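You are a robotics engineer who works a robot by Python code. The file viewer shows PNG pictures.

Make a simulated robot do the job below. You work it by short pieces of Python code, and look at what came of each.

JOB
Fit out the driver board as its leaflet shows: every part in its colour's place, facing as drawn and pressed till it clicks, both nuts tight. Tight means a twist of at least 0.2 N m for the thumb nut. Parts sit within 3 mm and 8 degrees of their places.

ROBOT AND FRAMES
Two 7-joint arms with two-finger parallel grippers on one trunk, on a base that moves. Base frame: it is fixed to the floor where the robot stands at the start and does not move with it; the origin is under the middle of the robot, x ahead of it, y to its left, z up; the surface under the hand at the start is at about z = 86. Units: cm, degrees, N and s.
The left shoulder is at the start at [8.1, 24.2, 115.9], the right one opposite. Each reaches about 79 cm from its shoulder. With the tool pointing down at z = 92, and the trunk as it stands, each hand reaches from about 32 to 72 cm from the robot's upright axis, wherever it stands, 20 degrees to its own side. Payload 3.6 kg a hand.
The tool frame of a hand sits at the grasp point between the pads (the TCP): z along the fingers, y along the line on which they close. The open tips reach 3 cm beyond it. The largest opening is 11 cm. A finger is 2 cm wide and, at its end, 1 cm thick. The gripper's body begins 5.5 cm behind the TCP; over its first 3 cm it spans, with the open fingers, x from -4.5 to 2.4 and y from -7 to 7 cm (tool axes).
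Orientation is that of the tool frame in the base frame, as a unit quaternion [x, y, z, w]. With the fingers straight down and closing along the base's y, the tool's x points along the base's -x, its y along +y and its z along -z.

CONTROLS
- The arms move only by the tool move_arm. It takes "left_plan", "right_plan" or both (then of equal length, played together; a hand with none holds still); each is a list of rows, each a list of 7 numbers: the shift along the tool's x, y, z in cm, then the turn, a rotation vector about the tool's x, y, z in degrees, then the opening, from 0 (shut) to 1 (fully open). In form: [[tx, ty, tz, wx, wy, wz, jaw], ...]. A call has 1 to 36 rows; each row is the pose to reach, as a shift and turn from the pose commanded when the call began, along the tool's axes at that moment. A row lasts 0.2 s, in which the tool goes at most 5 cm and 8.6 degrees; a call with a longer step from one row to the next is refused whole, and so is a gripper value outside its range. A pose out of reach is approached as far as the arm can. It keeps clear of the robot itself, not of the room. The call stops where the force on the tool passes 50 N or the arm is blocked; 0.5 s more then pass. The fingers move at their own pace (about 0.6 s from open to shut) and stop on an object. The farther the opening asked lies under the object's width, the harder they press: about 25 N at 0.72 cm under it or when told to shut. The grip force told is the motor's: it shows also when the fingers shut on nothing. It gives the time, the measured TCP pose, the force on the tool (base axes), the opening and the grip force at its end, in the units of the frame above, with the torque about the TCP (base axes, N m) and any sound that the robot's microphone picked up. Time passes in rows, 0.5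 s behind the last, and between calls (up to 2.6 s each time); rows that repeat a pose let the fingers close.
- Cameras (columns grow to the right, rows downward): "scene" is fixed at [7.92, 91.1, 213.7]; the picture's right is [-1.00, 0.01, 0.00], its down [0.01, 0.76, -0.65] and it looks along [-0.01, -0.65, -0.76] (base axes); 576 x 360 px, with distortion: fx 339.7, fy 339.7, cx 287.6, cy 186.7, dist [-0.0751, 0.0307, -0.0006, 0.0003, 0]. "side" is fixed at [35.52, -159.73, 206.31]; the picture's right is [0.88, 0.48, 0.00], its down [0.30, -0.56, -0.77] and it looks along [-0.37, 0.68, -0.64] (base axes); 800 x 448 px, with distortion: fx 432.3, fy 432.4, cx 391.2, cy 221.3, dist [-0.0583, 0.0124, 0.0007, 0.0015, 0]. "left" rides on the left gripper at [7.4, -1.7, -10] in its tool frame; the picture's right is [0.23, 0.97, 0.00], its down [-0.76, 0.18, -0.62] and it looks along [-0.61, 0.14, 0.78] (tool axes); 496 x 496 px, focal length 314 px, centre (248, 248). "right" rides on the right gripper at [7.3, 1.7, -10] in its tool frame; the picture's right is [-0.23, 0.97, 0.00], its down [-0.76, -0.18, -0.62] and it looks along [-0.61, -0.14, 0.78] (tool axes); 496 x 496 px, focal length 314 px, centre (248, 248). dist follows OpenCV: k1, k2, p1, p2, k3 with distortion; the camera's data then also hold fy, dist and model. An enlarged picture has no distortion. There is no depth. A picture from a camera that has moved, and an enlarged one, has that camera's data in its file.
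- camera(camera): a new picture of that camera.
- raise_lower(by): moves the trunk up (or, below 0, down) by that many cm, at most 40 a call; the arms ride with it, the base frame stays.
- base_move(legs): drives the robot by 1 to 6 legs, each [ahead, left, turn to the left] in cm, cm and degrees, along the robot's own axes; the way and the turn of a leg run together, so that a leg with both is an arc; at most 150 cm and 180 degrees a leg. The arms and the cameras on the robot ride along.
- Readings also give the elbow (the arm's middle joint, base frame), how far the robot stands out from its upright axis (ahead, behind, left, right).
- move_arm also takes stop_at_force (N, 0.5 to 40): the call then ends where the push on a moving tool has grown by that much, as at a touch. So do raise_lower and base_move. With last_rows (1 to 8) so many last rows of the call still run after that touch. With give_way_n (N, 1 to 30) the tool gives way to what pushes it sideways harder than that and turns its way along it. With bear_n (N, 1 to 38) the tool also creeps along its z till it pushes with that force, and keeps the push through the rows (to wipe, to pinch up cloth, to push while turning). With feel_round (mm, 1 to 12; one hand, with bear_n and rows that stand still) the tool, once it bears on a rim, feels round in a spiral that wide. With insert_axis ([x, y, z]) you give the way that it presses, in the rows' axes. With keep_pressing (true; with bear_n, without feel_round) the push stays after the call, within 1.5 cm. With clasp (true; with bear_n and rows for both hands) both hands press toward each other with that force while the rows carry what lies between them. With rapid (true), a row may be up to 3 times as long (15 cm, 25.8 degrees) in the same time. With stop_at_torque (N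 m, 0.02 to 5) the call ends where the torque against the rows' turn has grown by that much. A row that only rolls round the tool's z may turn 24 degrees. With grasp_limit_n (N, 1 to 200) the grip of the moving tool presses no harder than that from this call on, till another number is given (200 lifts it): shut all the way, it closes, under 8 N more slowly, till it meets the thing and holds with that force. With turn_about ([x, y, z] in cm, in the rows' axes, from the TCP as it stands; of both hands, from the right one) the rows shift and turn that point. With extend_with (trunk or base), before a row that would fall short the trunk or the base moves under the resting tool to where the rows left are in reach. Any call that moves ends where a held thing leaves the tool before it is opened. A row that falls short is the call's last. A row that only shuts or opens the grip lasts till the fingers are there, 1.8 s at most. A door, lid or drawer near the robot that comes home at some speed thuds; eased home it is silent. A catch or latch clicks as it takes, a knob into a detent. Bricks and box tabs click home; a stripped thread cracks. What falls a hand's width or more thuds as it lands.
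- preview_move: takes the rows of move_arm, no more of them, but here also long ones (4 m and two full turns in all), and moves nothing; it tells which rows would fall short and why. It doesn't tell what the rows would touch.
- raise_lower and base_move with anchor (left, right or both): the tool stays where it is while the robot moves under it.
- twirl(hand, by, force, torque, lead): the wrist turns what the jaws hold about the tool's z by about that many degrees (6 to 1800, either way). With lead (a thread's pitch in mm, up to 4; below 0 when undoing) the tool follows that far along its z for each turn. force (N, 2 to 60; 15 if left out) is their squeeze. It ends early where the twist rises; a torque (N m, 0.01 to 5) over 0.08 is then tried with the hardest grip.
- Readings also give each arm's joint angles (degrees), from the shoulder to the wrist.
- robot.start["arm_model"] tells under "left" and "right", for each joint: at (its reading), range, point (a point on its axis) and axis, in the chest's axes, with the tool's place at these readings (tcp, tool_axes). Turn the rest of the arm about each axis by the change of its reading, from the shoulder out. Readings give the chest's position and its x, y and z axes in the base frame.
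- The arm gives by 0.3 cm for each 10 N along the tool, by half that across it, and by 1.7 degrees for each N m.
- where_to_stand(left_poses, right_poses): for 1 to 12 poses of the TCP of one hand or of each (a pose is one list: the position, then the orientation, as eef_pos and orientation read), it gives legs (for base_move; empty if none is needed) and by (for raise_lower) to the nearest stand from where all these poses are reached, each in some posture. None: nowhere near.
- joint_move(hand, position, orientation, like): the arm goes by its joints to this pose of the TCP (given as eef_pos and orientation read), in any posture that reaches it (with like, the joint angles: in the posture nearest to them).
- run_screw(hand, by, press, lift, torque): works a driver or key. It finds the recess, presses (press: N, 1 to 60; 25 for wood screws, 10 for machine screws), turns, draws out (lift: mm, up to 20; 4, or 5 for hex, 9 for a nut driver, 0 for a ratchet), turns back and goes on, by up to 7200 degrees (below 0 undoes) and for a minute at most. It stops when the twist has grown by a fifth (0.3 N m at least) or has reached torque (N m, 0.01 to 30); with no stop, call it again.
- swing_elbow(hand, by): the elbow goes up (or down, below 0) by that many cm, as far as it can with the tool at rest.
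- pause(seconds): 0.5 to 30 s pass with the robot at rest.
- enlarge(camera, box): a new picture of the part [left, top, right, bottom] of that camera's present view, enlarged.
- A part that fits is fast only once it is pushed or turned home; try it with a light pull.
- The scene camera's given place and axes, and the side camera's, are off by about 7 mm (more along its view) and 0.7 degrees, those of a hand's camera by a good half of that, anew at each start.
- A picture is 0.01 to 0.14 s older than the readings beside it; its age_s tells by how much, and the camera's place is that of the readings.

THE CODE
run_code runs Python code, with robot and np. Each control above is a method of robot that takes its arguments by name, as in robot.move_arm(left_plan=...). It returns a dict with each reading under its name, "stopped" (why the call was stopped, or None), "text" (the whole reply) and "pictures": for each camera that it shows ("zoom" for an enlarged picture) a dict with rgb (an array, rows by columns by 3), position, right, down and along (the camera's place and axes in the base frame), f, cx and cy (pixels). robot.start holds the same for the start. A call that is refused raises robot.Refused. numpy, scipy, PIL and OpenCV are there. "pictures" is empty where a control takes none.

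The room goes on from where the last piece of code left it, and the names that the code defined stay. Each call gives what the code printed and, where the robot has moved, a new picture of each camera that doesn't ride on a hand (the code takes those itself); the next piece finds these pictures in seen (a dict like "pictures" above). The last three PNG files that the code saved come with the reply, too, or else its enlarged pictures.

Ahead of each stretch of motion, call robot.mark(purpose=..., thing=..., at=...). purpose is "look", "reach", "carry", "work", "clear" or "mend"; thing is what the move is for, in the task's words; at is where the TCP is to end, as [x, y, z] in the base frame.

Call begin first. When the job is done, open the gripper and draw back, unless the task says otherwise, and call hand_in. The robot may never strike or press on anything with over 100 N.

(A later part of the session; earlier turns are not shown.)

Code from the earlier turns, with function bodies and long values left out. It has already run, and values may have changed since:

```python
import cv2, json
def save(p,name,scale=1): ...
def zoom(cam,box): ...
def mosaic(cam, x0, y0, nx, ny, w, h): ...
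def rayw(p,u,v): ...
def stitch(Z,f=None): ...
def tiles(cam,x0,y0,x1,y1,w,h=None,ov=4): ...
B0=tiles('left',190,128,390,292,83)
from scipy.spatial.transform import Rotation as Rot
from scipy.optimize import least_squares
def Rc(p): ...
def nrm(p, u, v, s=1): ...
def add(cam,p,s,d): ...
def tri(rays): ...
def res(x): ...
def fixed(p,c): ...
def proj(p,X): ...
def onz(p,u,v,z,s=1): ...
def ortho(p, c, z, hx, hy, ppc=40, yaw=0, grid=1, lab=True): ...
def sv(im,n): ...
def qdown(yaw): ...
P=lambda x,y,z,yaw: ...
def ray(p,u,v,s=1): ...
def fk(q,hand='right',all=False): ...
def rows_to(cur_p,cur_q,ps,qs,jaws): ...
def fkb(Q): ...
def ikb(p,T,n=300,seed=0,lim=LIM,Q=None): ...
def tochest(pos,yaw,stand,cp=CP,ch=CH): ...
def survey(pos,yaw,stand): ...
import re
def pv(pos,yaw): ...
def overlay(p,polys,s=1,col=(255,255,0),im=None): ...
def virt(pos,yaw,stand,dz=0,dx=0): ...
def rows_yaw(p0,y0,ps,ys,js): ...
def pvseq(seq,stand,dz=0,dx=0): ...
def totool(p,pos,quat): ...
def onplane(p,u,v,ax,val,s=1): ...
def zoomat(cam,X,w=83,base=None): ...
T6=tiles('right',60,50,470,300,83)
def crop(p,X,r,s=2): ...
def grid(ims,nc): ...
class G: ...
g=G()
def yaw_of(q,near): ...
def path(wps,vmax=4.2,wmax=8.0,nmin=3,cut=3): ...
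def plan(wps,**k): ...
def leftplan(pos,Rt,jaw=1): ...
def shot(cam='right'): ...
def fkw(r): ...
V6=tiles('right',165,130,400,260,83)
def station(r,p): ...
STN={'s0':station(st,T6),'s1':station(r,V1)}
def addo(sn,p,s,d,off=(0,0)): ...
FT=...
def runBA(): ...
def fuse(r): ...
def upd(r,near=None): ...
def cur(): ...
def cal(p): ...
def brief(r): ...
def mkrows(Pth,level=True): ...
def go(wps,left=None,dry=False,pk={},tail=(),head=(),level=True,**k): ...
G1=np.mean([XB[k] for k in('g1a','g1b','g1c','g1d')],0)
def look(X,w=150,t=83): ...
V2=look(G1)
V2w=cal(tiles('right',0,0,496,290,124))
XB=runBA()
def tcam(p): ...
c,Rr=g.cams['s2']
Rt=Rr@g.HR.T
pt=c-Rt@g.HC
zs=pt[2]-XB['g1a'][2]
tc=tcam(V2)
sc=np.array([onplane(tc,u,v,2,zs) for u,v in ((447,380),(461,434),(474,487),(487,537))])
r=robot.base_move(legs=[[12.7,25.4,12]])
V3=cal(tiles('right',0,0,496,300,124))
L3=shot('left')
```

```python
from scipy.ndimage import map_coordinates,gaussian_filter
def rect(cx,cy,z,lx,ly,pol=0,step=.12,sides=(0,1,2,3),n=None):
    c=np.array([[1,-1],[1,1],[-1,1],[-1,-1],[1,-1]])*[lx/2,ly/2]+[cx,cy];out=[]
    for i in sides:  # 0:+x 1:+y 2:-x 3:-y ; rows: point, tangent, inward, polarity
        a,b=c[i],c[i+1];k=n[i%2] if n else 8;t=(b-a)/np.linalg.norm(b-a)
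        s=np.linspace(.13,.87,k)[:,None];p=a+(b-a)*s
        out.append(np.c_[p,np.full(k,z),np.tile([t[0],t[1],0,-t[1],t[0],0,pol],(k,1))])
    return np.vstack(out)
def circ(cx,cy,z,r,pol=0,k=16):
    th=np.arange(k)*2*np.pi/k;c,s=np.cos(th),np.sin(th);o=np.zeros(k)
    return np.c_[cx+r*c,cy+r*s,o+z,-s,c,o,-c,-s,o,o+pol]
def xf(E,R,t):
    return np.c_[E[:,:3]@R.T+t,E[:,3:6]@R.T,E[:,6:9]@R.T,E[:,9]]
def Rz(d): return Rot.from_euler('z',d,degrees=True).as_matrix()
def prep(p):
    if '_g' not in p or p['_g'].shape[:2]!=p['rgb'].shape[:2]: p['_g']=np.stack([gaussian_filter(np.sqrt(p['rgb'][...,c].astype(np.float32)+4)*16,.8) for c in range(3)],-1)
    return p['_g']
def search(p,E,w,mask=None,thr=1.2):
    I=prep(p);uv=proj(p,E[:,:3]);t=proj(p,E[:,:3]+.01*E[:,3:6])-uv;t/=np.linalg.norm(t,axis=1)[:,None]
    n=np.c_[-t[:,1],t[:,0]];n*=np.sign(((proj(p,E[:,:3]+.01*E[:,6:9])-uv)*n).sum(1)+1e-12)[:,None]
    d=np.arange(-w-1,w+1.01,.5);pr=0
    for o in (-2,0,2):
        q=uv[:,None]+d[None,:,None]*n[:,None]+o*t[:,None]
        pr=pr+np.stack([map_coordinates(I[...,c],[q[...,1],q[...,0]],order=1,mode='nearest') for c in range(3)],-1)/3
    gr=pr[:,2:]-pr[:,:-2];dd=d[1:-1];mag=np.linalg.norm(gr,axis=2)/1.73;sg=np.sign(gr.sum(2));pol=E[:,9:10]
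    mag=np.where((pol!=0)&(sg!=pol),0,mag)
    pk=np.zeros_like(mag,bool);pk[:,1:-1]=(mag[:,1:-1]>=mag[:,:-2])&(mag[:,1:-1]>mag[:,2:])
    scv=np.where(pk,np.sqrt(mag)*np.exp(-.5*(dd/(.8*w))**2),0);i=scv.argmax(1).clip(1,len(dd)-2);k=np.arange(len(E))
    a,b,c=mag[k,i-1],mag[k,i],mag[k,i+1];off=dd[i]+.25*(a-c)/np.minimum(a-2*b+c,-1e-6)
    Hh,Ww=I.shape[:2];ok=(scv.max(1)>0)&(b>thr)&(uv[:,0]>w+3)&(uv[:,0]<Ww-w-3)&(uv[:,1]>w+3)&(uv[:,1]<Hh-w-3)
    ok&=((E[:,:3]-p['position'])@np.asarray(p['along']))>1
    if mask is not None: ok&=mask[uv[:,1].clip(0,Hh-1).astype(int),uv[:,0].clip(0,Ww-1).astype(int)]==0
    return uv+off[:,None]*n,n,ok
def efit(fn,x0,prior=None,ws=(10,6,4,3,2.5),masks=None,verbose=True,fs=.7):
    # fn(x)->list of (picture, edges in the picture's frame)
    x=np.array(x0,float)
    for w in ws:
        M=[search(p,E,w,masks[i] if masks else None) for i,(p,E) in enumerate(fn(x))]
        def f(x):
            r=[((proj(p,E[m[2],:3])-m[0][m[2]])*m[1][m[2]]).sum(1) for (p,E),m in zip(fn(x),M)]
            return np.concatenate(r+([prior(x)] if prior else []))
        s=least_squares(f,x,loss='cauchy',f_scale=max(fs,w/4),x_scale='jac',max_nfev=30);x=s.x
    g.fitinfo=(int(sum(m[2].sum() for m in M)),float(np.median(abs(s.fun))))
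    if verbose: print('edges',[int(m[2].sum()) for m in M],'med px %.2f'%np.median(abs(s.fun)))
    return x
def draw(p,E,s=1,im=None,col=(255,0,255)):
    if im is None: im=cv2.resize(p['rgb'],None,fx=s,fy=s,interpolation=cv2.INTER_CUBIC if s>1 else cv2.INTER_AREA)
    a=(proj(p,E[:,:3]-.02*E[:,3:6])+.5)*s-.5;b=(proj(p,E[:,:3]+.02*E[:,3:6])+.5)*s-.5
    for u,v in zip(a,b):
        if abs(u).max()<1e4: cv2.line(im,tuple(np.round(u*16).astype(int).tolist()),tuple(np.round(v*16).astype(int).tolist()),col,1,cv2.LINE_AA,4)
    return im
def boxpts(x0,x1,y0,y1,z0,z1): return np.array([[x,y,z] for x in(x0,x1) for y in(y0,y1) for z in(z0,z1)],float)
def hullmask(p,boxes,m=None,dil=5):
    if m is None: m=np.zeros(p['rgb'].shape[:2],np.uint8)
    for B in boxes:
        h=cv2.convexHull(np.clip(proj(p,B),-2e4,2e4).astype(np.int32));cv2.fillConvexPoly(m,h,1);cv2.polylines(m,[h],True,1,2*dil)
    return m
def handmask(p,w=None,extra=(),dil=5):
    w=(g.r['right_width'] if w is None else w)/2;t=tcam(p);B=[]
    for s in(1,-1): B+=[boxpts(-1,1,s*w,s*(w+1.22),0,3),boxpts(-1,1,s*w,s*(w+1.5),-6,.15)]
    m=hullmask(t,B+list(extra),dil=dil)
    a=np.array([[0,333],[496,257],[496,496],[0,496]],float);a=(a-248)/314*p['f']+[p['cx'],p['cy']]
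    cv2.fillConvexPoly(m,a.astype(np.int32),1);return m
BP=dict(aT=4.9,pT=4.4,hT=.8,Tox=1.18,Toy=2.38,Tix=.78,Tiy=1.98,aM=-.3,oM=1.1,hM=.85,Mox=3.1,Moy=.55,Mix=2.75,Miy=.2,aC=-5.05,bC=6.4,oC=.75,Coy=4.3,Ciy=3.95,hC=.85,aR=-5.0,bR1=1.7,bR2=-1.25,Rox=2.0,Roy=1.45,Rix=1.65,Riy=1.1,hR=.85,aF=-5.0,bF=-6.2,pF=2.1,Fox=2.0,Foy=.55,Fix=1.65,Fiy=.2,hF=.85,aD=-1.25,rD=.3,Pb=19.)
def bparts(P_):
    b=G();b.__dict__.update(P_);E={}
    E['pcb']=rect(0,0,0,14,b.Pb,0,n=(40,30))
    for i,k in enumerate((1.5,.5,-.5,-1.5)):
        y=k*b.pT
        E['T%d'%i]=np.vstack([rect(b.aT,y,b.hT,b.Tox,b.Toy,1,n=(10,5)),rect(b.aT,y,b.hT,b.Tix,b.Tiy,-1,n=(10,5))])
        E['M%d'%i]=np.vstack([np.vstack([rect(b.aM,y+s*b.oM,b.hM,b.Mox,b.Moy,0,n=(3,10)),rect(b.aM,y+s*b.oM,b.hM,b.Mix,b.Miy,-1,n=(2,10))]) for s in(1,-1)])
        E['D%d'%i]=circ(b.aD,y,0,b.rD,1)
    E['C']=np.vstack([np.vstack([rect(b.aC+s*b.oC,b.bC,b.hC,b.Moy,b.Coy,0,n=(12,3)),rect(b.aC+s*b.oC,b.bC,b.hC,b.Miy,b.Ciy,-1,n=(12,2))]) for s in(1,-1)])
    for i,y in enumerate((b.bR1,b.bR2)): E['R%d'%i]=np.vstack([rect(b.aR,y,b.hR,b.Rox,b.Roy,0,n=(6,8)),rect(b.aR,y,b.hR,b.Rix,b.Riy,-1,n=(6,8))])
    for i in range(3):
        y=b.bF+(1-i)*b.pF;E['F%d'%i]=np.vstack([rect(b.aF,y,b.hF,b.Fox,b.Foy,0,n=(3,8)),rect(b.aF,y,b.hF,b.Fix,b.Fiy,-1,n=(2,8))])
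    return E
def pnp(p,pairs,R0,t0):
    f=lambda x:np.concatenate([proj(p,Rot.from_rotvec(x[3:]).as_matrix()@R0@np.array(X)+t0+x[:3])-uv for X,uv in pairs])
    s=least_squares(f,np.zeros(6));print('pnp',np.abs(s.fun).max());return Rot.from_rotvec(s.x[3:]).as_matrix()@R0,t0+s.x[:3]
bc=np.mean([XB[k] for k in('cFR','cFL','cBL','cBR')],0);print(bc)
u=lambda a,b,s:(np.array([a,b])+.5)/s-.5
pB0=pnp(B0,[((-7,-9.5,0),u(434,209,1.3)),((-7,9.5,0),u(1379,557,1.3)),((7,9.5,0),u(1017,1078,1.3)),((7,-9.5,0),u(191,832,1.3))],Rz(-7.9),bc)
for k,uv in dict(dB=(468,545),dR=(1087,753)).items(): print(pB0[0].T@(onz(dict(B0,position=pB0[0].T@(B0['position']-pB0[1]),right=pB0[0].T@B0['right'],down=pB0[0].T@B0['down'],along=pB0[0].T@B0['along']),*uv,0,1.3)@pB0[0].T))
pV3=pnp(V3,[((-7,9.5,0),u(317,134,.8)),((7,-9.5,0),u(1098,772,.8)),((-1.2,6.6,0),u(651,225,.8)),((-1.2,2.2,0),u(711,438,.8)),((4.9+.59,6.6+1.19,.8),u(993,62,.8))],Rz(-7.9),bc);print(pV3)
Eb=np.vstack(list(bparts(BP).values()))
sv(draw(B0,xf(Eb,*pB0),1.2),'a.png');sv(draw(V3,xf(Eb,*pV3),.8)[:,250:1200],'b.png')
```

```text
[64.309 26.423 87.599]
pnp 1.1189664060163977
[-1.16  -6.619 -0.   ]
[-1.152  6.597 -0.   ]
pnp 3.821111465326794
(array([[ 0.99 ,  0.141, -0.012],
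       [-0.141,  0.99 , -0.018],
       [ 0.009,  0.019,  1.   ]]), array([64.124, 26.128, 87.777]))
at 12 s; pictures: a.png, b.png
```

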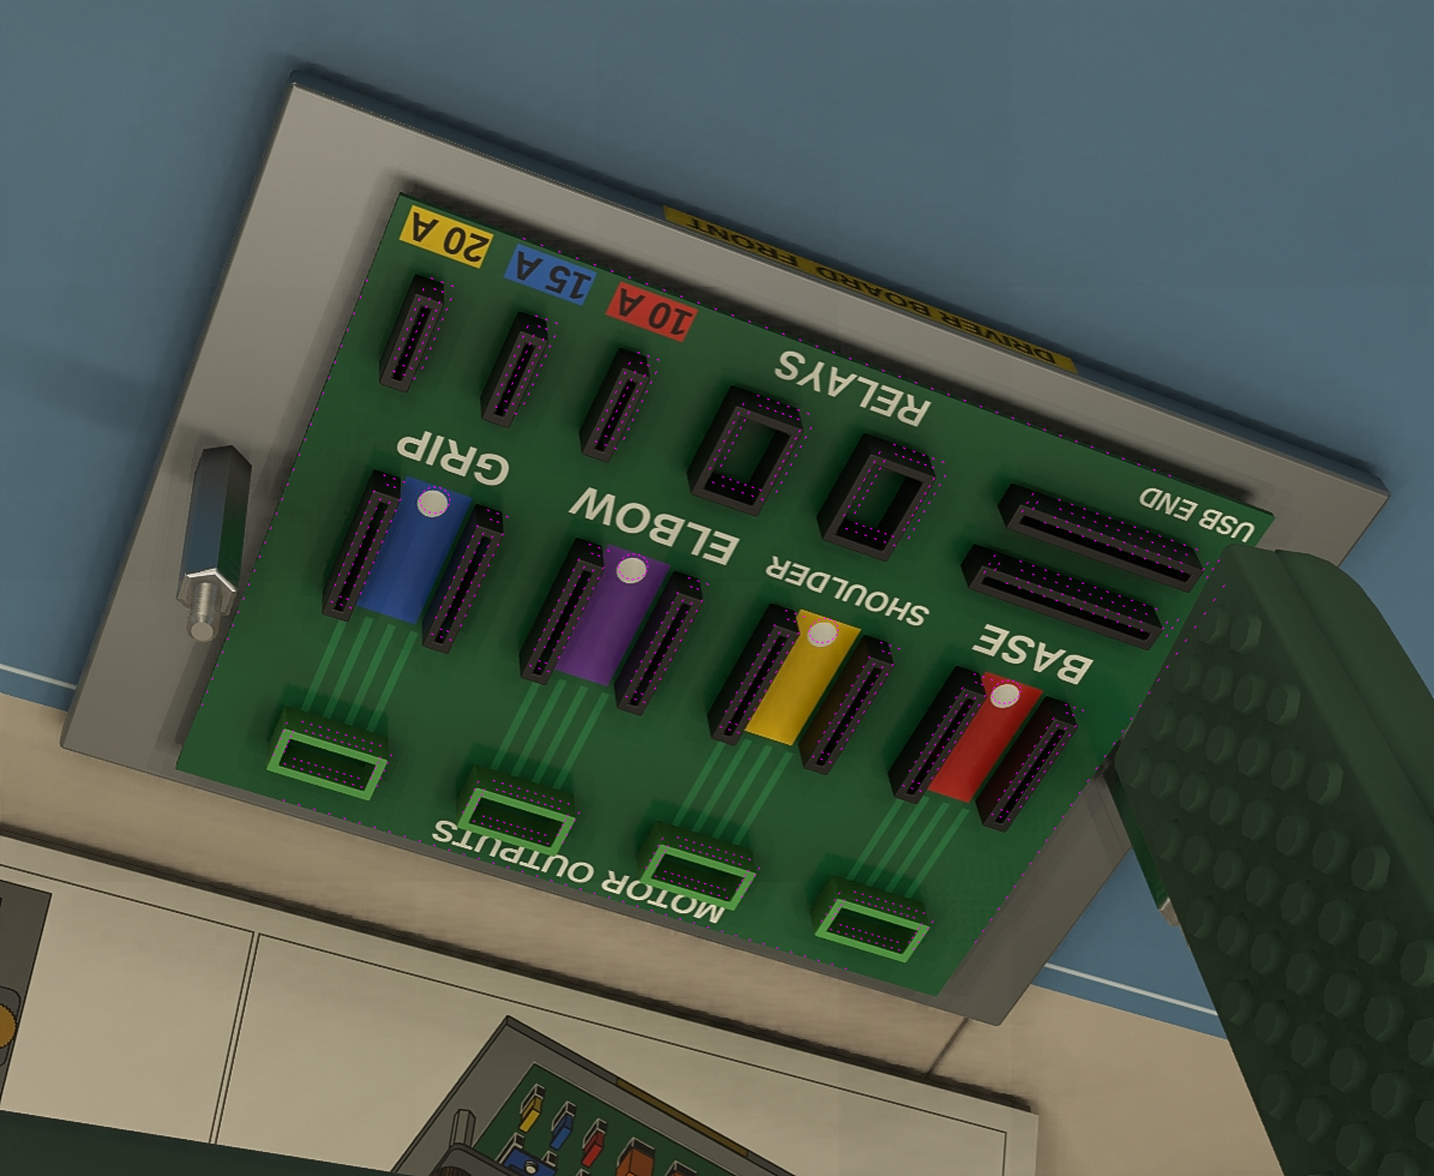

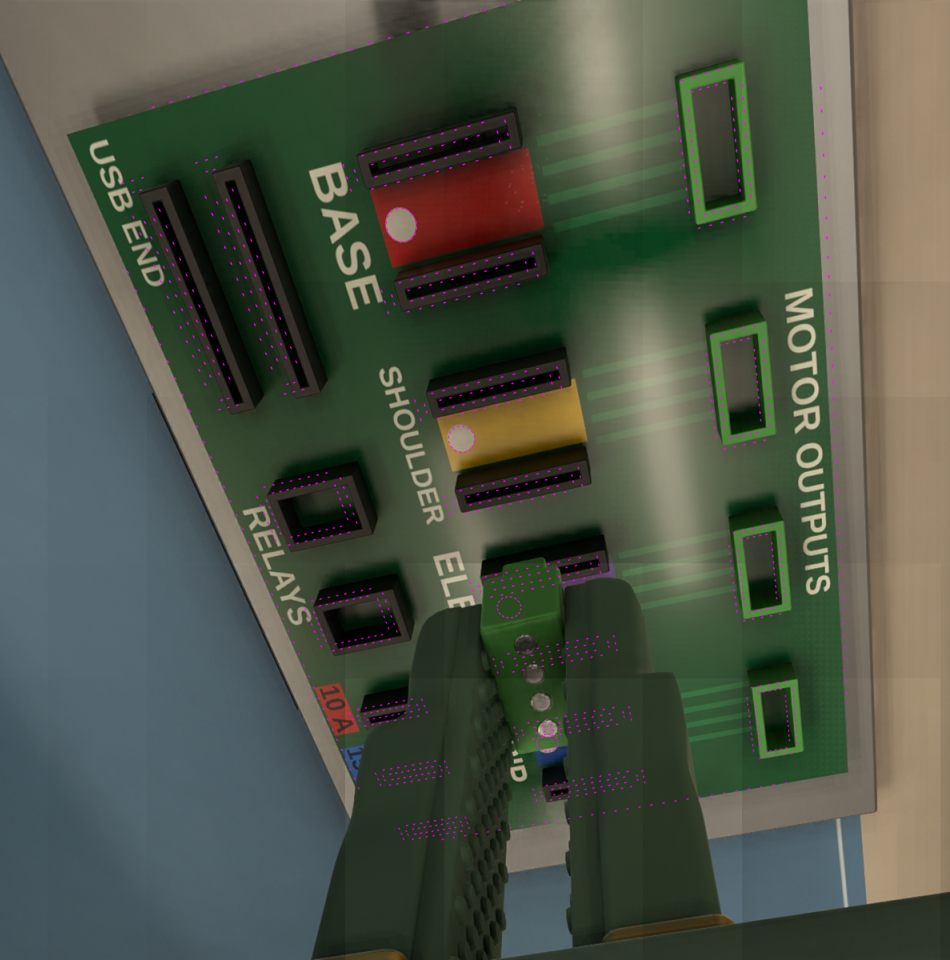

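```python
pV3=pnp(V3,[((-7,9.5,0),u(317,134,.8)),((7,-9.5,0),u(1098,772,.8)),((-1.155,6.6,0),u(651,225,.8)),((-1.155,2.2,0),u(711,438,.8))]+[(pB0[0].T@(XB['pBR']-bc),u(1127,811,.8))],Rz(-7.9),bc);print(pV3)
def inobj(p,pose):
    R,t=pose;q=dict(p);q.update(position=R.T@(np.asarray(p['position'])-t),right=R.T@p['right'],down=R.T@p['down'],along=R.T@p['along']);return q
def ft(x): return [(V3,xf(np.vstack([bparts(dict(BP,aD=-1.155))[k] for k in('pcb','D0','D1')]),Rot.from_rotvec(x[3:]).as_matrix()@pV3[0],pV3[1]+x[:3]))]
mV3=handmask(V3,extra=[boxpts(-1.2,1.2,-.65,.65,1.8,4.2)])
x=efit(ft,np.zeros(6),masks=[mV3],ws=(12,8,4,3));pV3=(Rot.from_rotvec(x[3:]).as_matrix()@pV3[0],pV3[1]+x[:3]);print(pV3)
b0=inobj(B0,pB0);v3=inobj(V3,pV3)
for k,a,b in (('T--',(907,973),(946,224)),('T-+',(1006,1003),(925,78)),('T++',(979,1042),(993,62)),('T+-',(882,1013),(1006,210)),('C1--',(1101,546),(481,414)),('C1+-',(1085,570),(509,404)),('C2--',(1061,613),(547,398)),('C2+-',(1046,637),(575,390)),('C2++',(1243,703),(497,166)),('R--',(941,490),(538,551)),('R-+',(1013,516),(517,494)),('R++',(959,607),(610,475)),('M--',(1141,778),(617,188)),('M-+',(1167,787),(608,155)),('M++',(1085,901),(767,115))):
    print(k,tri([ray(b0,*a,1.3),ray(v3,*b,.8)]))
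print([onz(b0,*a,1.0,1.3) for a in ((451,316),(480,326),(441,424),(411,414),(672,399),(659,501),(797,439),(819,558))])
```

```text
pnp 1.5527774550650975
(array([[ 0.988,  0.134, -0.074],
       [-0.137,  0.99 , -0.032],
       [ 0.069,  0.041,  0.997]]), array([64.046, 26.136, 87.637]))
edges [137] med px 0.10
(array([[ 0.99 ,  0.138, -0.022],
       [-0.138,  0.99 ,  0.003],
       [ 0.022, -0.   ,  1.   ]]), array([64.006, 26.131, 87.707]))
T-- [4.585 5.439 0.831]
T-+ [4.545 7.787 0.844]
T++ [5.73  7.763 0.838]
T+- [5.724 5.43  0.866]
C1-- [-5.715  4.056  0.897]
C1+- [-5.099  4.096  0.747]
C2-- [-4.195  4.071  0.885]
C2+- [-3.585  4.092  0.803]
C2++ [-3.595  8.33   0.794]
R-- [-5.708  0.779  0.905]
R-+ [-5.674  2.224  0.902]
R++ [-3.528  2.206  0.793]
M-- [-1.438  7.435  0.837]
M-+ [-1.433  7.996  0.863]
M++ [1.619 7.928 0.856]
[array([-5.711, -8.695,  1.   ]), array([-5.717, -8.164,  1.   ]), array([-3.76 , -8.141,  1.   ]), array([-3.753, -8.702,  1.   ]), array([-5.641, -4.525,  1.   ]), array([-3.732, -3.93 ,  1.   ]), array([-5.722, -2.139,  1.   ]), array([-3.702, -0.715,  1.   ])]
at 12 s; pictures: none, as the robot has not moved
```

```python
BP.update(aT=5.15,hT=.84,Tox=1.16,Toy=2.35,aM=.1,hM=.85,Mox=3.06,aC=-4.65,bC=6.2,Coy=4.26,Ciy=3.9,Moy=.57,aR=-4.62,bR1=1.5,bR2=-1.43,Rox=2.08,Roy=1.44,Rix=1.7,Riy=1.06,aF=-4.63,bF=-6.3,pF=2.1,Fox=1.97,Fix=1.6,aD=-1.155)
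keys=list(BP)
def mv(pose,d): return (Rot.from_rotvec(d[3:]).as_matrix()@pose[0],pose[1]+d[:3])
mB0=np.zeros(B0['rgb'].shape[:2],np.uint8);cv2.fillConvexPoly(mB0,(np.array([[1325,580],[1200,820],[1400,1274],[1553,1274],[1553,580]])/1.3).astype(np.int32),1)
def fall(x):
    E=np.vstack(list(bparts(dict(zip(keys,x[12:]))).values()))
    return [(B0,xf(E,*mv(pB0,x[:6]))),(V3,xf(E,*mv(pV3,x[6:12])))]
x0=np.r_[np.zeros(12),[BP[k] for k in keys]]
x=efit(fall,x0,prior=lambda x:(x[12:]-x0[12:])/.1,masks=[mB0,mV3],ws=(6,5,4,3,2.5,2.5))
BP=dict(zip(keys,map(float,x[12:])));pB0=mv(pB0,x[:6]);pV3=mv(pV3,x[6:12])
print({k:round(v,3) for k,v in BP.items()});print(pV3,pB0)
BE=bparts(BP);Eb=np.vstack(list(BE.values()))
sv(draw(B0,xf(Eb,*pB0),1.2)[150:1020,150:1300],'a.png');sv(draw(V3,xf(Eb,*pV3),1)[:1000,380:1400],'b.png')
```

```text
edges [1181, 833] med px 0.14
{'aT': 5.098, 'pT': 4.396, 'hT': 0.873, 'Tox': 1.169, 'Toy': 2.366, 'Tix': 0.764, 'Tiy': 1.961, 'aM': -0.008, 'oM': 1.098, 'hM': 0.885, 'Mox': 3.053, 'Moy': 0.562, 'Mix': 2.67, 'Miy': 0.191, 'aC': -4.753, 'bC': 6.195, 'oC': 0.75, 'Coy': 4.23, 'Ciy': 3.878, 'hC': 0.874, 'aR': -4.709, 'bR1': 1.499, 'bR2': -1.399, 'Rox': 2.045, 'Roy': 1.452, 'Rix': 1.678, 'Riy': 1.086, 'hR': 0.879, 'aF': -4.699, 'bF': -6.292, 'pF': 2.097, 'Fox': 1.967, 'Foy': 0.543, 'Fix': 1.574, 'Fiy': 0.187, 'hF': 0.876, 'aD': -1.205, 'rD': 0.307, 'Pb': 18.995}
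(array([[ 0.99 ,  0.138,  0.001],
       [-0.138,  0.99 ,  0.001],
       [-0.001, -0.002,  1.   ]]), array([64.048, 26.127, 87.647])) (array([[ 0.991,  0.134,  0.001],
       [-0.134,  0.991,  0.002],
       [-0.   , -0.002,  1.   ]]), array([64.424, 26.357, 87.051]))
at 12 s; pictures: a.png, b.png
```

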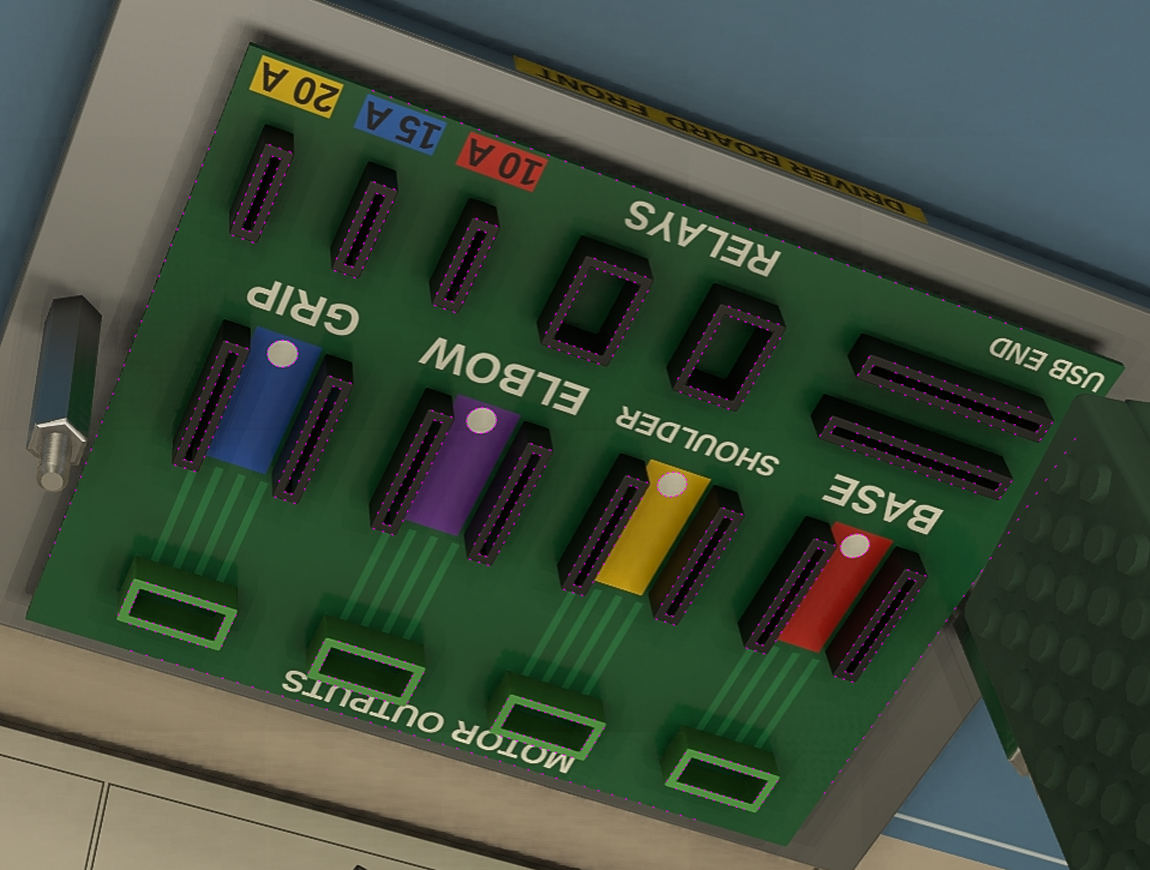

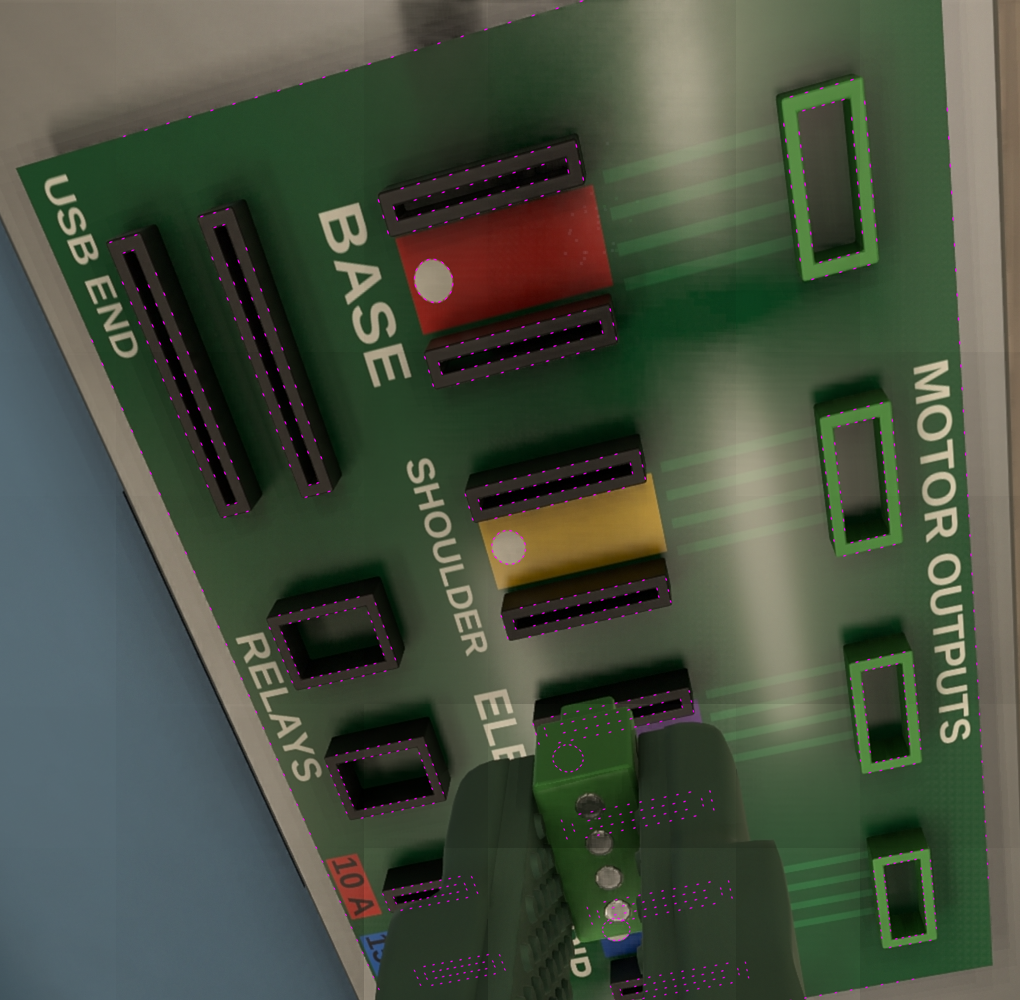

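```python
BP.update(aT=5.1,pT=4.4,aM=0.,oM=1.1,aC=-4.75,bC=6.2,aR=-4.7,bR1=1.5,bR2=-1.4,aF=-4.7,bF=-6.3,pF=2.1,Pb=19.,hT=.878,hM=.878,hC=.878,hR=.878,hF=.878)
BE=bparts(BP);HS_=.878
g.B=(Rz(-7.94),np.array([64.05,26.13,87.64]));g.byaw=-7.94
def bw(a,b,z): return g.B[0]@np.array([a,b,z],float)+g.B[1]
def bx(cx,cy,z0,z1,lx,ly): return np.array([[cx-lx/2,cy-ly/2,z0],[cx+lx/2,cy+ly/2,z1]],float)
def boxedges(B,dens=5,skipbottom=False,nmin=3):
    lo,hi=B;out=[]
    for ax in range(3):
        o=[i for i in range(3) if i!=ax];k=max(nmin,int((hi[ax]-lo[ax])*dens))
        if hi[ax]-lo[ax]<.25: continue
        for i in(0,1):
            for j in(0,1):
                if skipbottom and ax!=2 and j==0: continue
                p=np.zeros((k,10));p[:,ax]=lo[ax]+(hi[ax]-lo[ax])*np.linspace(.14,.86,k);p[:,o[0]]=B[i][o[0]];p[:,o[1]]=B[j][o[1]];p[:,3+ax]=1
                p[:,6+o[0]]=1-2*i;p[:,6+o[1]]=.9*(1-2*j);out.append(p)
    return np.vstack(out)
def visible(X,c,objs):
    ok=np.ones(len(X),bool)
    for R,t,boxes,infl in objs:
        o=(X-t)@R;d=(c-t)@R-o;d=np.where(abs(d)<1e-9,1e-9,d)
        for B in boxes:
            t0=(B[0]-infl-o)/d;t1=(B[1]+infl-o)/d
            a=np.minimum(t0,t1).max(1);b=np.maximum(t0,t1).min(1)
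            ok&=~((b>np.maximum(a,0))&(a<1))
    return ok
def handboxes(w):
    w=w/2+.03;B=[np.array([[-4.5,-7,-12],[2.4,7,-5.5]]),np.array([[-1.3,-w-2,-6],[1.3,w+2,-4.3]])]
    for s in(1,-1):
        for t_,z0,z1 in((1.15,0,3),(1.45,-6,.1)):
            ys=sorted([s*w,s*(w+t_)]);B.append(np.array([[-1,ys[0],z0],[1,ys[1],z1]]))
    return B
YT=[6.6,2.2,-2.2,-6.6]
SOCKB=[bx(5.1,y,0,HS_,1.17,2.37) for y in YT]+[bx(0,y+s*1.1,0,HS_,3.05,.56) for y in YT for s in(1,-1)]+[bx(-4.75+s*.75,6.2,0,HS_,.56,4.23) for s in(1,-1)]+[bx(-4.7,y,0,HS_,2.05,1.45) for y in(1.5,-1.4)]+[bx(-4.7,y,0,HS_,1.97,.55) for y in(-4.2,-6.3,-8.4)]
STUDB=[bx(0,s*10.72,-.8,5.3,1.15,1.15) for s in(1,-1)]
def m_term(sh=.03):
    bs=[bx(0,0,-1.5+sh/2,-sh/2,2.3-sh,1.2-sh),bx(0,0,-2.25,-1.45,1.9-sh/2,.7-sh/2)]
    return dict(boxes=bs,E=np.vstack([boxedges(b) for b in bs]+[circ(x,0,.045,.155,0,12) for x in(-.75,-.25,.25,.75)]),h=2.25,seat=HS_+1.5)
MOD={'term':m_term()}
g.inst=[]   # (model,R,t) in the board frame
def inst_objs(pose,infl=.06): return [(pose[0]@R,pose[0]@t+pose[1],m['boxes'],infl) for m,R,t in g.inst]
def boardedges(p,pose,occ,use_inst=False):
    E=xf(np.vstack(list(BE.values())),*pose)
    ok=visible(E[:,:3],p['position'],occ+inst_objs(pose)+[(pose[0],pose[1],SOCKB,-.03),(pose[0],pose[1],STUDB,.05)])
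    return np.vstack(list(BE.values()))[ok]
def fitboard(p,pose,occ,ws=(14,9,5,3,2.5),mask=None,st_=.1,sp=.15,verbose=True):
    E=boardedges(p,pose,occ);uv=proj(p,xf(E,*pose)[:,:3]);Hh,Ww=p['rgb'].shape[:2];E=E[(uv[:,0]>0)&(uv[:,0]<Ww)&(uv[:,1]>0)&(uv[:,1]<Hh)]
    c=xf(E,*pose)[:,:3].mean(0)
    def mp(x):
        dR=Rot.from_rotvec(x[3:]).as_matrix();return dR@pose[0],dR@(pose[1]-c)+c+x[:3]
    x=efit(lambda x:[(p,xf(E,*mp(x)))],np.zeros(6),prior=lambda x:np.r_[x[:3]/sp,np.degrees(x[3:5])/st_,np.degrees(x[5])/.3]*.5,masks=[mask],ws=ws,verbose=False)
    if verbose: print(' board fit',g.fitinfo,'shift',x[:3],'rot',np.degrees(x[3:]))
    return mp(x)
robot.mark(purpose='carry',thing='first green terminal block',at=list(bw(5.1,-6.6,HS_+4.15+.5)))
r=go([(bw(5.1,-6.6,8.5),g.byaw-90,0),(bw(5.1,-6.6,HS_+4.15+.5),g.byaw-90,0)],pk=dict(vmax=3))
V4=cal(tiles('right',110,0,400,270,124));save(V4,'a.png',.8)
L4=tiles('left',120,150,300,275,83);save(L4,'b.png',1.2);print(L4['cx'],L4['cy'])
```

```text
t 13.9 pos [68.07 18.89 93.32] yaw -98.27 tilt [0.09 0.06] F [-0.1, -0.2, -0.7] M [0.01, 0.0, 0.01] w 1.05 grip 25.0 j [91, 35, -84, 87, -133, 110, -55] elb z 112.41 stop None []
764.9 585.6
at 14 s; pictures: scene, side, a.png, b.png
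```

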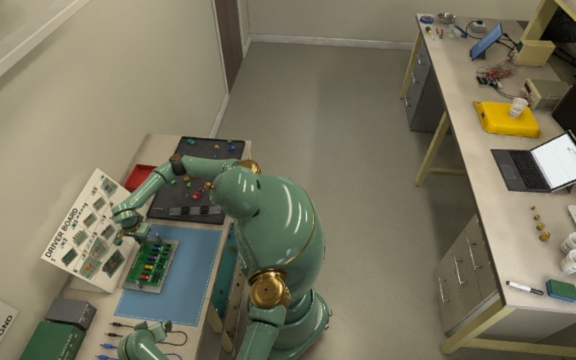

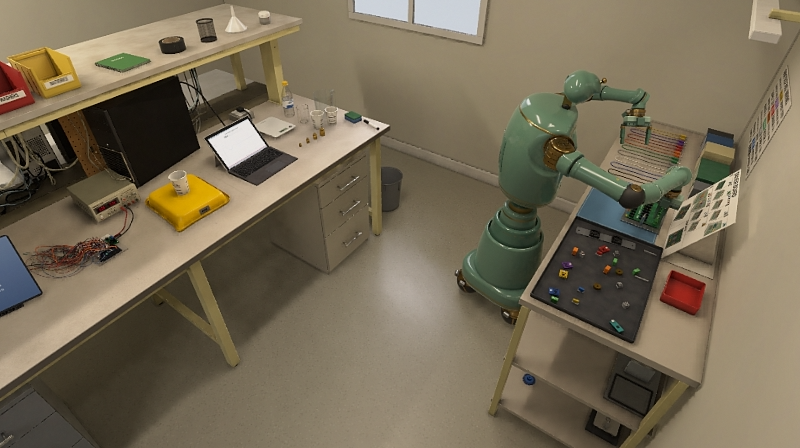

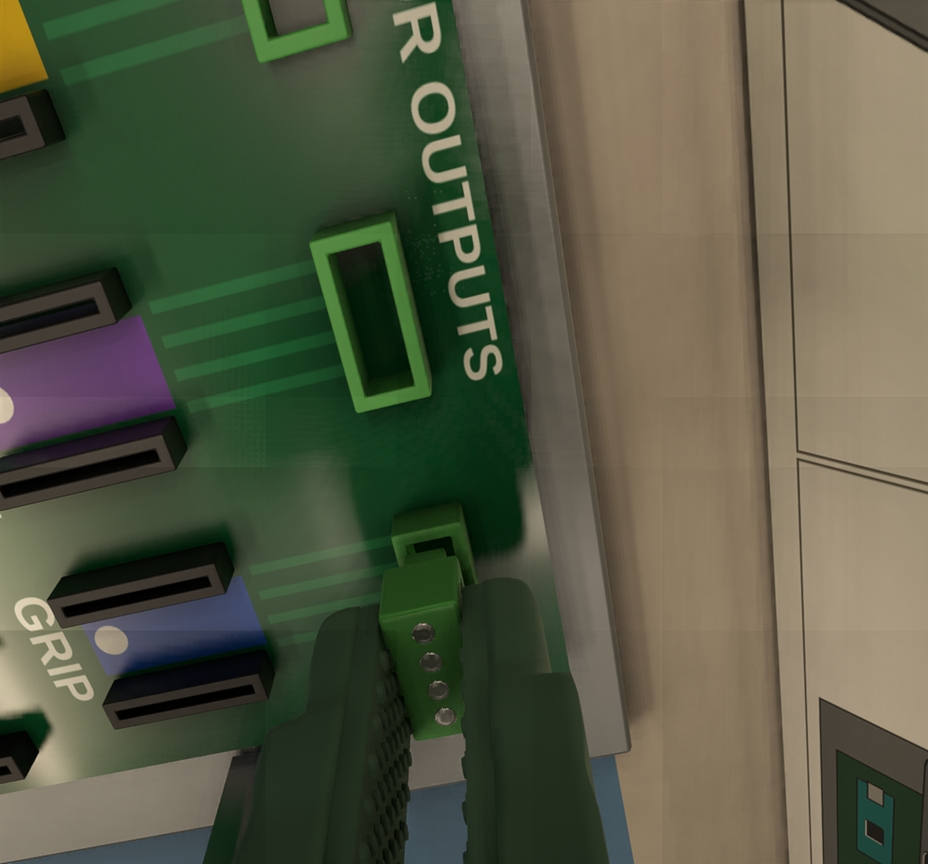

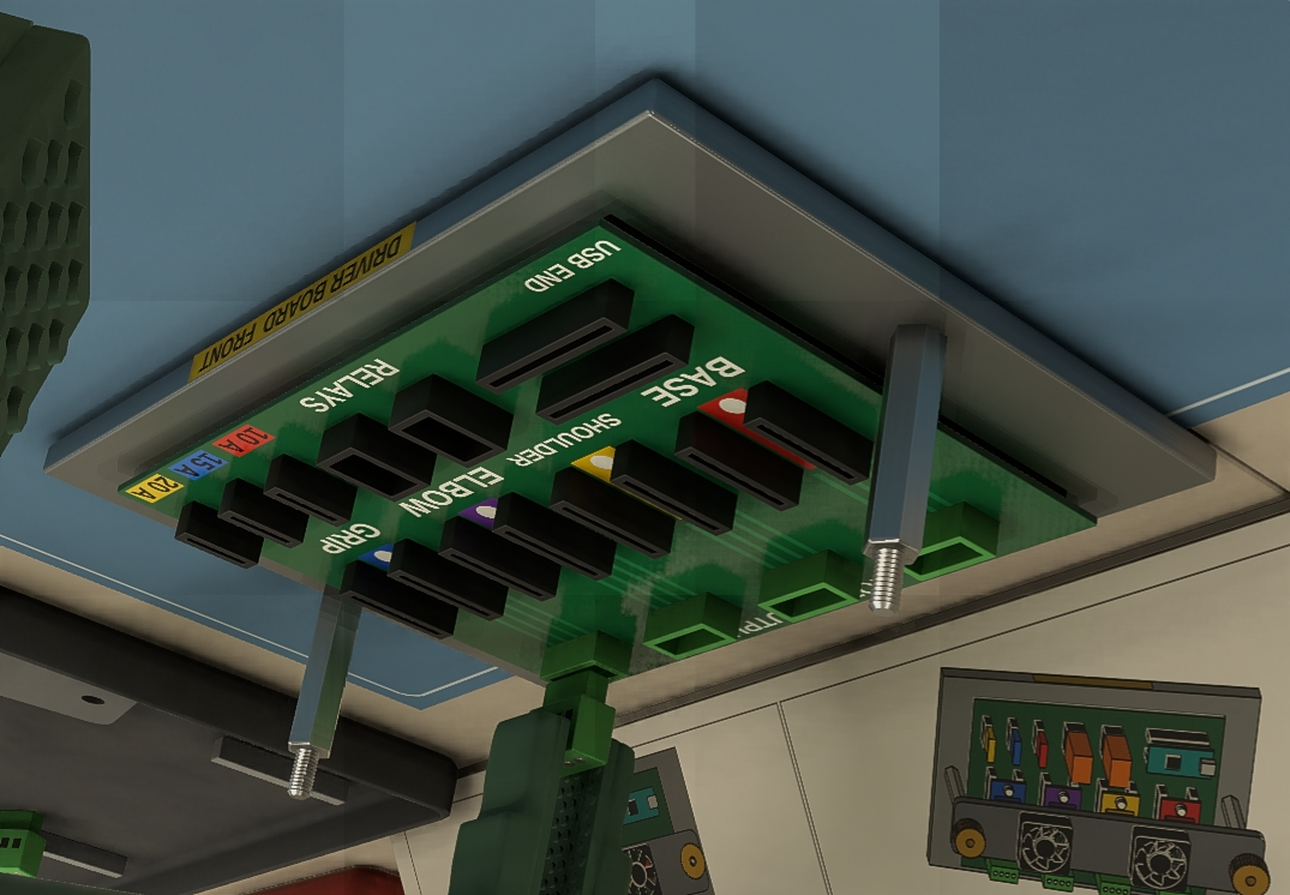

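```python
pL=pnp(L4,[((-7,9.5,0),u(603,224,1.2)),((7,9.5,0),u(1097,521,1.2)),((-7,-9.5,0),u(118,491,1.2)),((-1.2,6.6,0),u(733,405,1.2)),((-1.2,2.2,0),u(601,463,1.2)),((0,10.72,5.25),u(881,606,1.2)),((0,-10.72,5.25),u(298,793,1.2))],*g.B)
def handocc(pose_b):
    # the hand as an occluder, in the frame in which the board has pose_b
    R=pose_b[0]@g.Tb[0];t=pose_b[0]@g.Tb[1]+pose_b[1];return (R,t,handboxes(g.r['right_width']),.02)
def locate(p,held=None,verbose=True):
    occ=[(g.R,g.p,handboxes(g.r['right_width']),.08)]
    if held: occ.append((g.R@held[1],g.p+g.R@held[2],held[0]['boxes'],.1))
    pose=fitboard(p,g.B,occ,verbose=verbose);g.Bv=pose
    g.Tb=(pose[0].T@g.R,pose[0].T@(g.p-pose[1]))
    return inobj(p,pose)
def locateL(p,held=None,verbose=True,ws=(6,4,2.5,2.5)):
    q=dict(p);q.update(position=g.Lc[0],right=g.Lc[1][:,0],down=g.Lc[1][:,1],along=g.Lc[1][:,2]);I=(np.eye(3),np.zeros(3))
    occ=[handocc(I)]
    if held: occ.append((g.Tb[0]@held[1],g.Tb[1]+g.Tb[0]@held[2],held[0]['boxes'],.1))
    q=inobj(q,fitboard(q,I,occ,ws=ws,st_=.3,sp=.3,verbose=verbose));g.Lc=(q['position'],Rc(q));return q
def fitpart(m,R,t,views,occ,sig=(.1,.1,.1,1.,1.,1.),ws=(8,5,3,2.5),verbose=True):
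    Es=[]
    for p in views:
        E=xf(m['E'],R,t);Es.append(m['E'][visible(E[:,:3],p['position'],occ+[(R,t,m['boxes'],-.012)])])
    mp=lambda x:(Rot.from_rotvec(x[3:]).as_matrix()@R,t+x[:3])
    x=efit(lambda x:[(p,xf(E,*mp(x))) for p,E in zip(views,Es)],np.zeros(6),prior=lambda x:.5*np.r_[x[:3],np.degrees(x[3:])]/sig,ws=ws,verbose=verbose)
    g.Es=Es;return mp(x)
def showfit(views,Es,pose,X,r,s,name='a.png',extra=None):
    ims=[]
    for p,E,rr in zip(views,Es,r):
        c=crop(p,X,rr);c.pop('_g',None);sc=s/(2*rr);im=draw(c,xf(E,*pose),sc)
        if extra is not None: im=draw(c,extra,sc,im,(0,255,255))
        ims.append(im)
    sv(grid(ims,len(ims)),name)
FLIP=np.diag([1.,-1,-1])
held=[MOD['term'],FLIP,np.array([.014,.016,1.9])]
V4=cal(tiles('right',110,0,400,270,83))
v=locate(V4,held);print(g.Tb[1],g.Bv[1])
l=inobj(L4,pL);g.Lc=(l['position'],Rc(l));l=locateL(L4,held)
I_=(np.eye(3),np.zeros(3))
for views in ([v],[v,l]):
    pp=fitpart(held[0],g.Tb[0]@held[1],g.Tb[1]+g.Tb[0]@held[2],views,[handocc(I_)])
    print('top',pp[1],'bottom',pp[1]-pp[0][:,2]*2.25,'rot',Rot.from_matrix(pp[0]).as_euler('xyz',degrees=True),'in hand',g.Tb[0].T@(pp[1]-g.Tb[1]))
showfit([v,l],g.Es,pp,pp[1]-[0,0,1.5],(260,90),760,extra=BE['T3'])
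```

```text
pnp 2.863696348171459
 board fit (330, 0.36911423235579555) shift [0.004 0.081 0.118] rot [ 0.109  0.083 -0.063]
[ 4.984 -6.681  5.575] [64.058 26.214 87.768]
 board fit (1088, 0.3293939890262777) shift [-0.165  0.251  0.192] rot [0.191 0.06  0.135]
edges [36] med px 0.48
top [ 4.979 -6.72   3.582] bottom [ 5.023 -6.692  1.333] rot [-1.122 -0.703 89.806] in hand [-0.038 -0.011  1.993]
edges [36, 49] med px 0.52
top [ 4.991 -6.654  3.679] bottom [ 4.988 -6.651  1.429] rot [ 0.098 -0.073 88.952] in hand [0.028 0.001 1.896]
at 14 s; pictures: a.png
```

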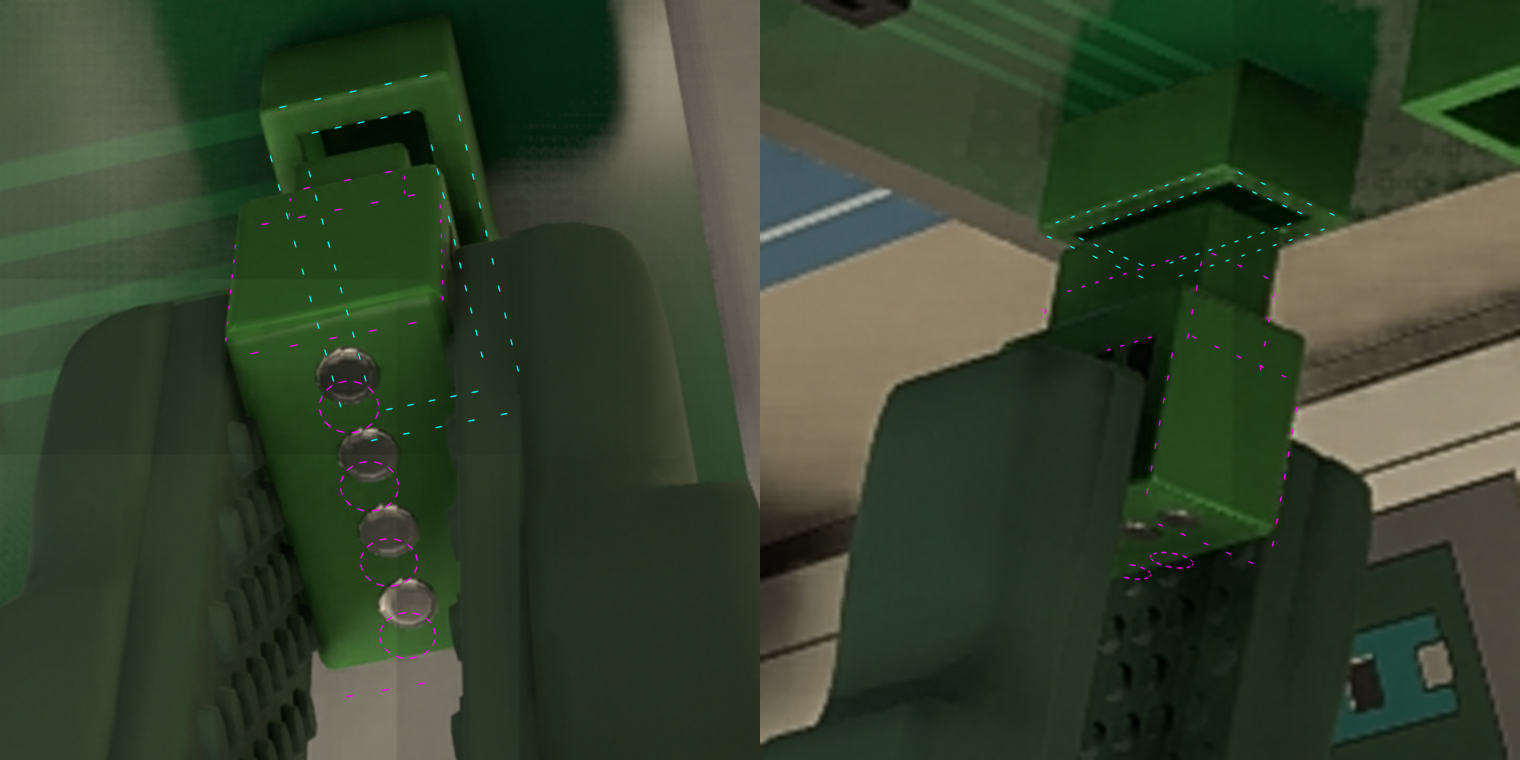

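```python
def fitsearch(m,R,t,views,occ,offs,**k):
    best=None
    for o in offs:
        pp=fitpart(m,R,t+o,views,occ,verbose=False,**k);Es=g.Es
        sc=0
        for p,E in zip(views,Es):
            Ew=xf(E,*pp);q,n,ok=search(p,Ew,2.5);sc+=(ok&(abs(((proj(p,Ew[:,:3])-q)*n).sum(1))<1)).sum()/max(1,len(E))
        if best is None or sc>best[0]: best=(sc,pp,Es,g.fitinfo)
    g.Es=best[2];print(' part fit inliers %.2f'%(best[0]/len(views)),best[3]);return best[1]
for views in ([v],[v,l]):
    pp=fitsearch(held[0],g.Tb[0]@held[1],g.Tb[1]+g.Tb[0]@held[2],views,[handocc(I_)],[[0,0,-z] for z in(.2,.3,.4)],sig=(.1,.1,.2,2,2,1))
    print('top',pp[1],'bottom',pp[1]-pp[0][:,2]*2.25,'rot',Rot.from_matrix(pp[0]).as_euler('xyz',degrees=True),'in hand',g.Tb[0].T@(pp[1]-g.Tb[1]))
showfit([v,l],g.Es,pp,pp[1]-[0,0,1.5],(260,90),760,extra=BE['T3'])
```

```text
part fit inliers 0.77 (81, 0.37063001237307314)
top [ 5.002 -6.602  3.471] bottom [ 5.035 -6.57   1.221] rot [-0.822 -0.835 89.257] in hand [0.08  0.011 2.104]
 part fit inliers 0.72 (152, 0.567733001513824)
top [ 4.979 -6.684  3.292] bottom [ 5.    -6.653  1.042] rot [-0.527 -0.807 88.583] in hand [-0.002 -0.012  2.283]
at 14 s; pictures: a.png
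```

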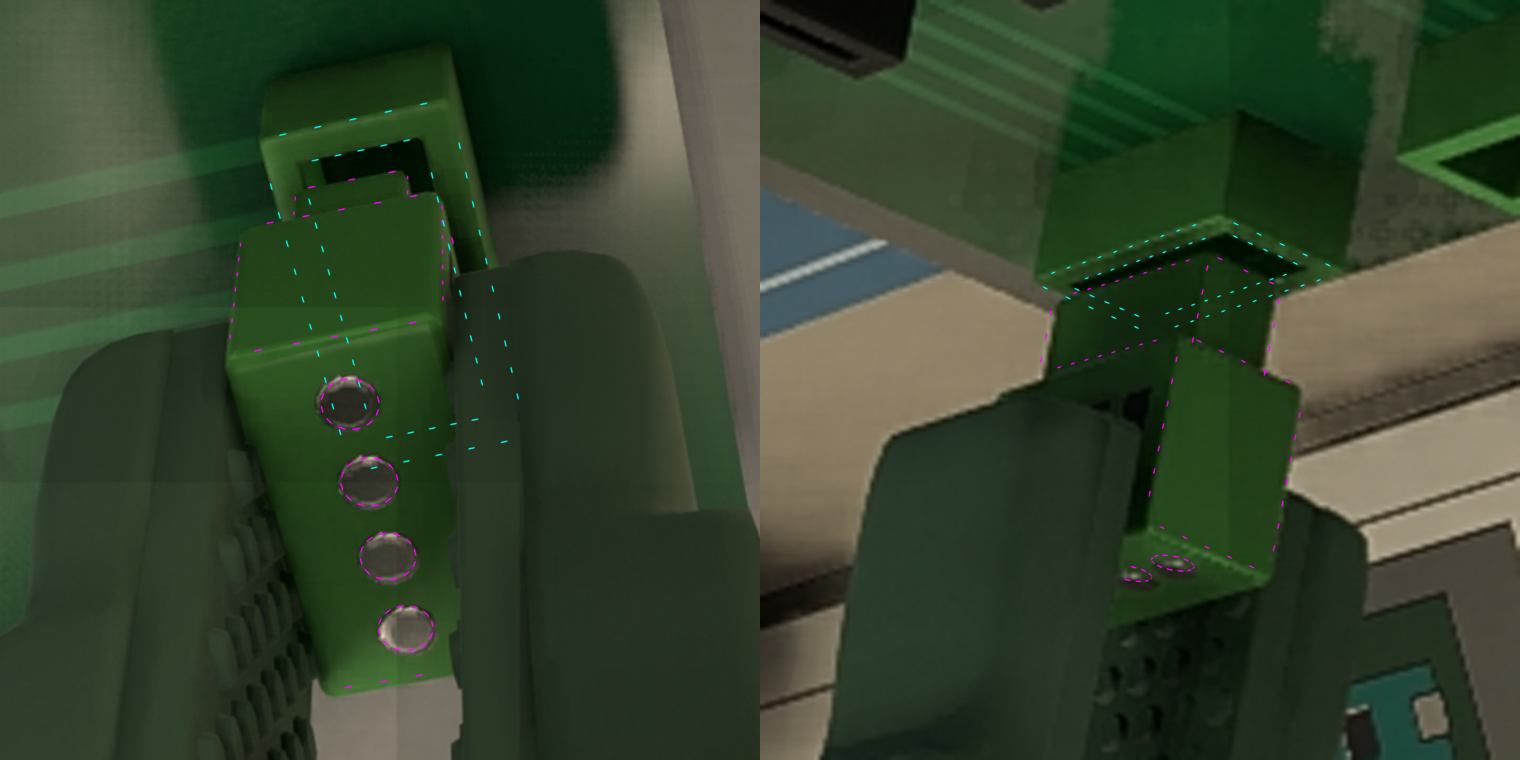

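```python
def m_term(L=2.3,W=1.2,Hb=1.5,Ht=2.25,l=1.9,w=.7,sz=.045,sr=.155):
    bs=[bx(0,0,-Hb,0,L,W),bx(0,0,-Ht,-Hb+.05,l,w)]
    return dict(boxes=bs,E=np.vstack([boxedges(b,0,nmin=9) for b in bs]+[circ(x,0,sz,sr,0,12) for x in(-.75,-.25,.25,.75)]),h=Ht,seat=HS_+Hb)
def fitdims(mf,d0,groups,ws=(6,5,4,3,2.5),sd=.05):
    # groups: (R,t,views,occ)
    m=mf(*d0);vis=[[visible(xf(m['E'],R,t)[:,:3],p['position'],occ+[(R,t,m['boxes'],-.012)]) for p in vs] for R,t,vs,occ in groups];nd=len(d0)
    def poses(x): return [(Rot.from_rotvec(x[nd+6*i+3:nd+6*i+6]).as_matrix()@gp[0],gp[1]+x[nd+6*i:nd+6*i+3]) for i,gp in enumerate(groups)]
    def fn(x):
        E=mf(*x[:nd])['E'];return [(p,xf(E[k],*ps)) for ps,gp,vv in zip(poses(x),groups,vis) for p,k in zip(gp[2],vv)]
    x=efit(fn,np.r_[d0,np.zeros(6*len(groups))],prior=lambda x:.5*np.r_[(x[:nd]-d0)/sd,x[nd:]/np.tile([.1,.1,.1,.005,.005,.02],len(groups))],ws=ws)
    g.fd=fn(x);return x[:nd],poses(x)
def stcam(p,sn):
    c,R=g.cams[sn];q=dict(p);q.update(position=c,right=R[:,0],down=R[:,1],along=R[:,2]);return q
G1=np.mean([XB[k] for k in('g1a','g1b','g1c','g1d')],0)
d,ps=fitdims(m_term,np.array([2.35,1.18,1.45,2.25,1.9,.7,.045,.165]),[(pp[0],pp[1],[v,l],[handocc(I_)]),(Rz(48.2),G1-[0,0,.045],[stcam(V6,'s1'),stcam(T6,'s0')],[]),(FLIP,np.array([.014,.016,1.9]),[tcam(V2)],[(np.eye(3),np.zeros(3),handboxes(1.12),.02)])])
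print(d)
for R,t in ps: print(t,t-R[:,2]*d[3],Rot.from_matrix(R).as_euler('xyz',degrees=True))
MOD['term']=m_term(*d);pp=ps[0]
ims=[]
for (p,E),rr in zip(g.fd,(240,85,200,100)):
    c=crop(p,E[:,:3].mean(0),rr);c.pop('_g',None);ims.append(draw(c,E,600/(2*rr)))
sv(grid(ims,2),'a.png')
```

```text
edges [107, 103, 142, 141, 108] med px 0.34
[2.283 1.178 1.513 2.404 1.83  0.708 0.038 0.152]
[ 4.989 -6.65   3.349] [ 5.008 -6.68   0.946] [-0.457  0.699 89.241]
[ 40.114 -10.347  88.649] [ 40.131 -10.358  86.245] [-0.479 -0.083 47.919]
[0.036 0.01  1.876] [ 0.013 -0.054  4.279] [-178.479   -0.574    0.635]
at 14 s; pictures: a.png
```

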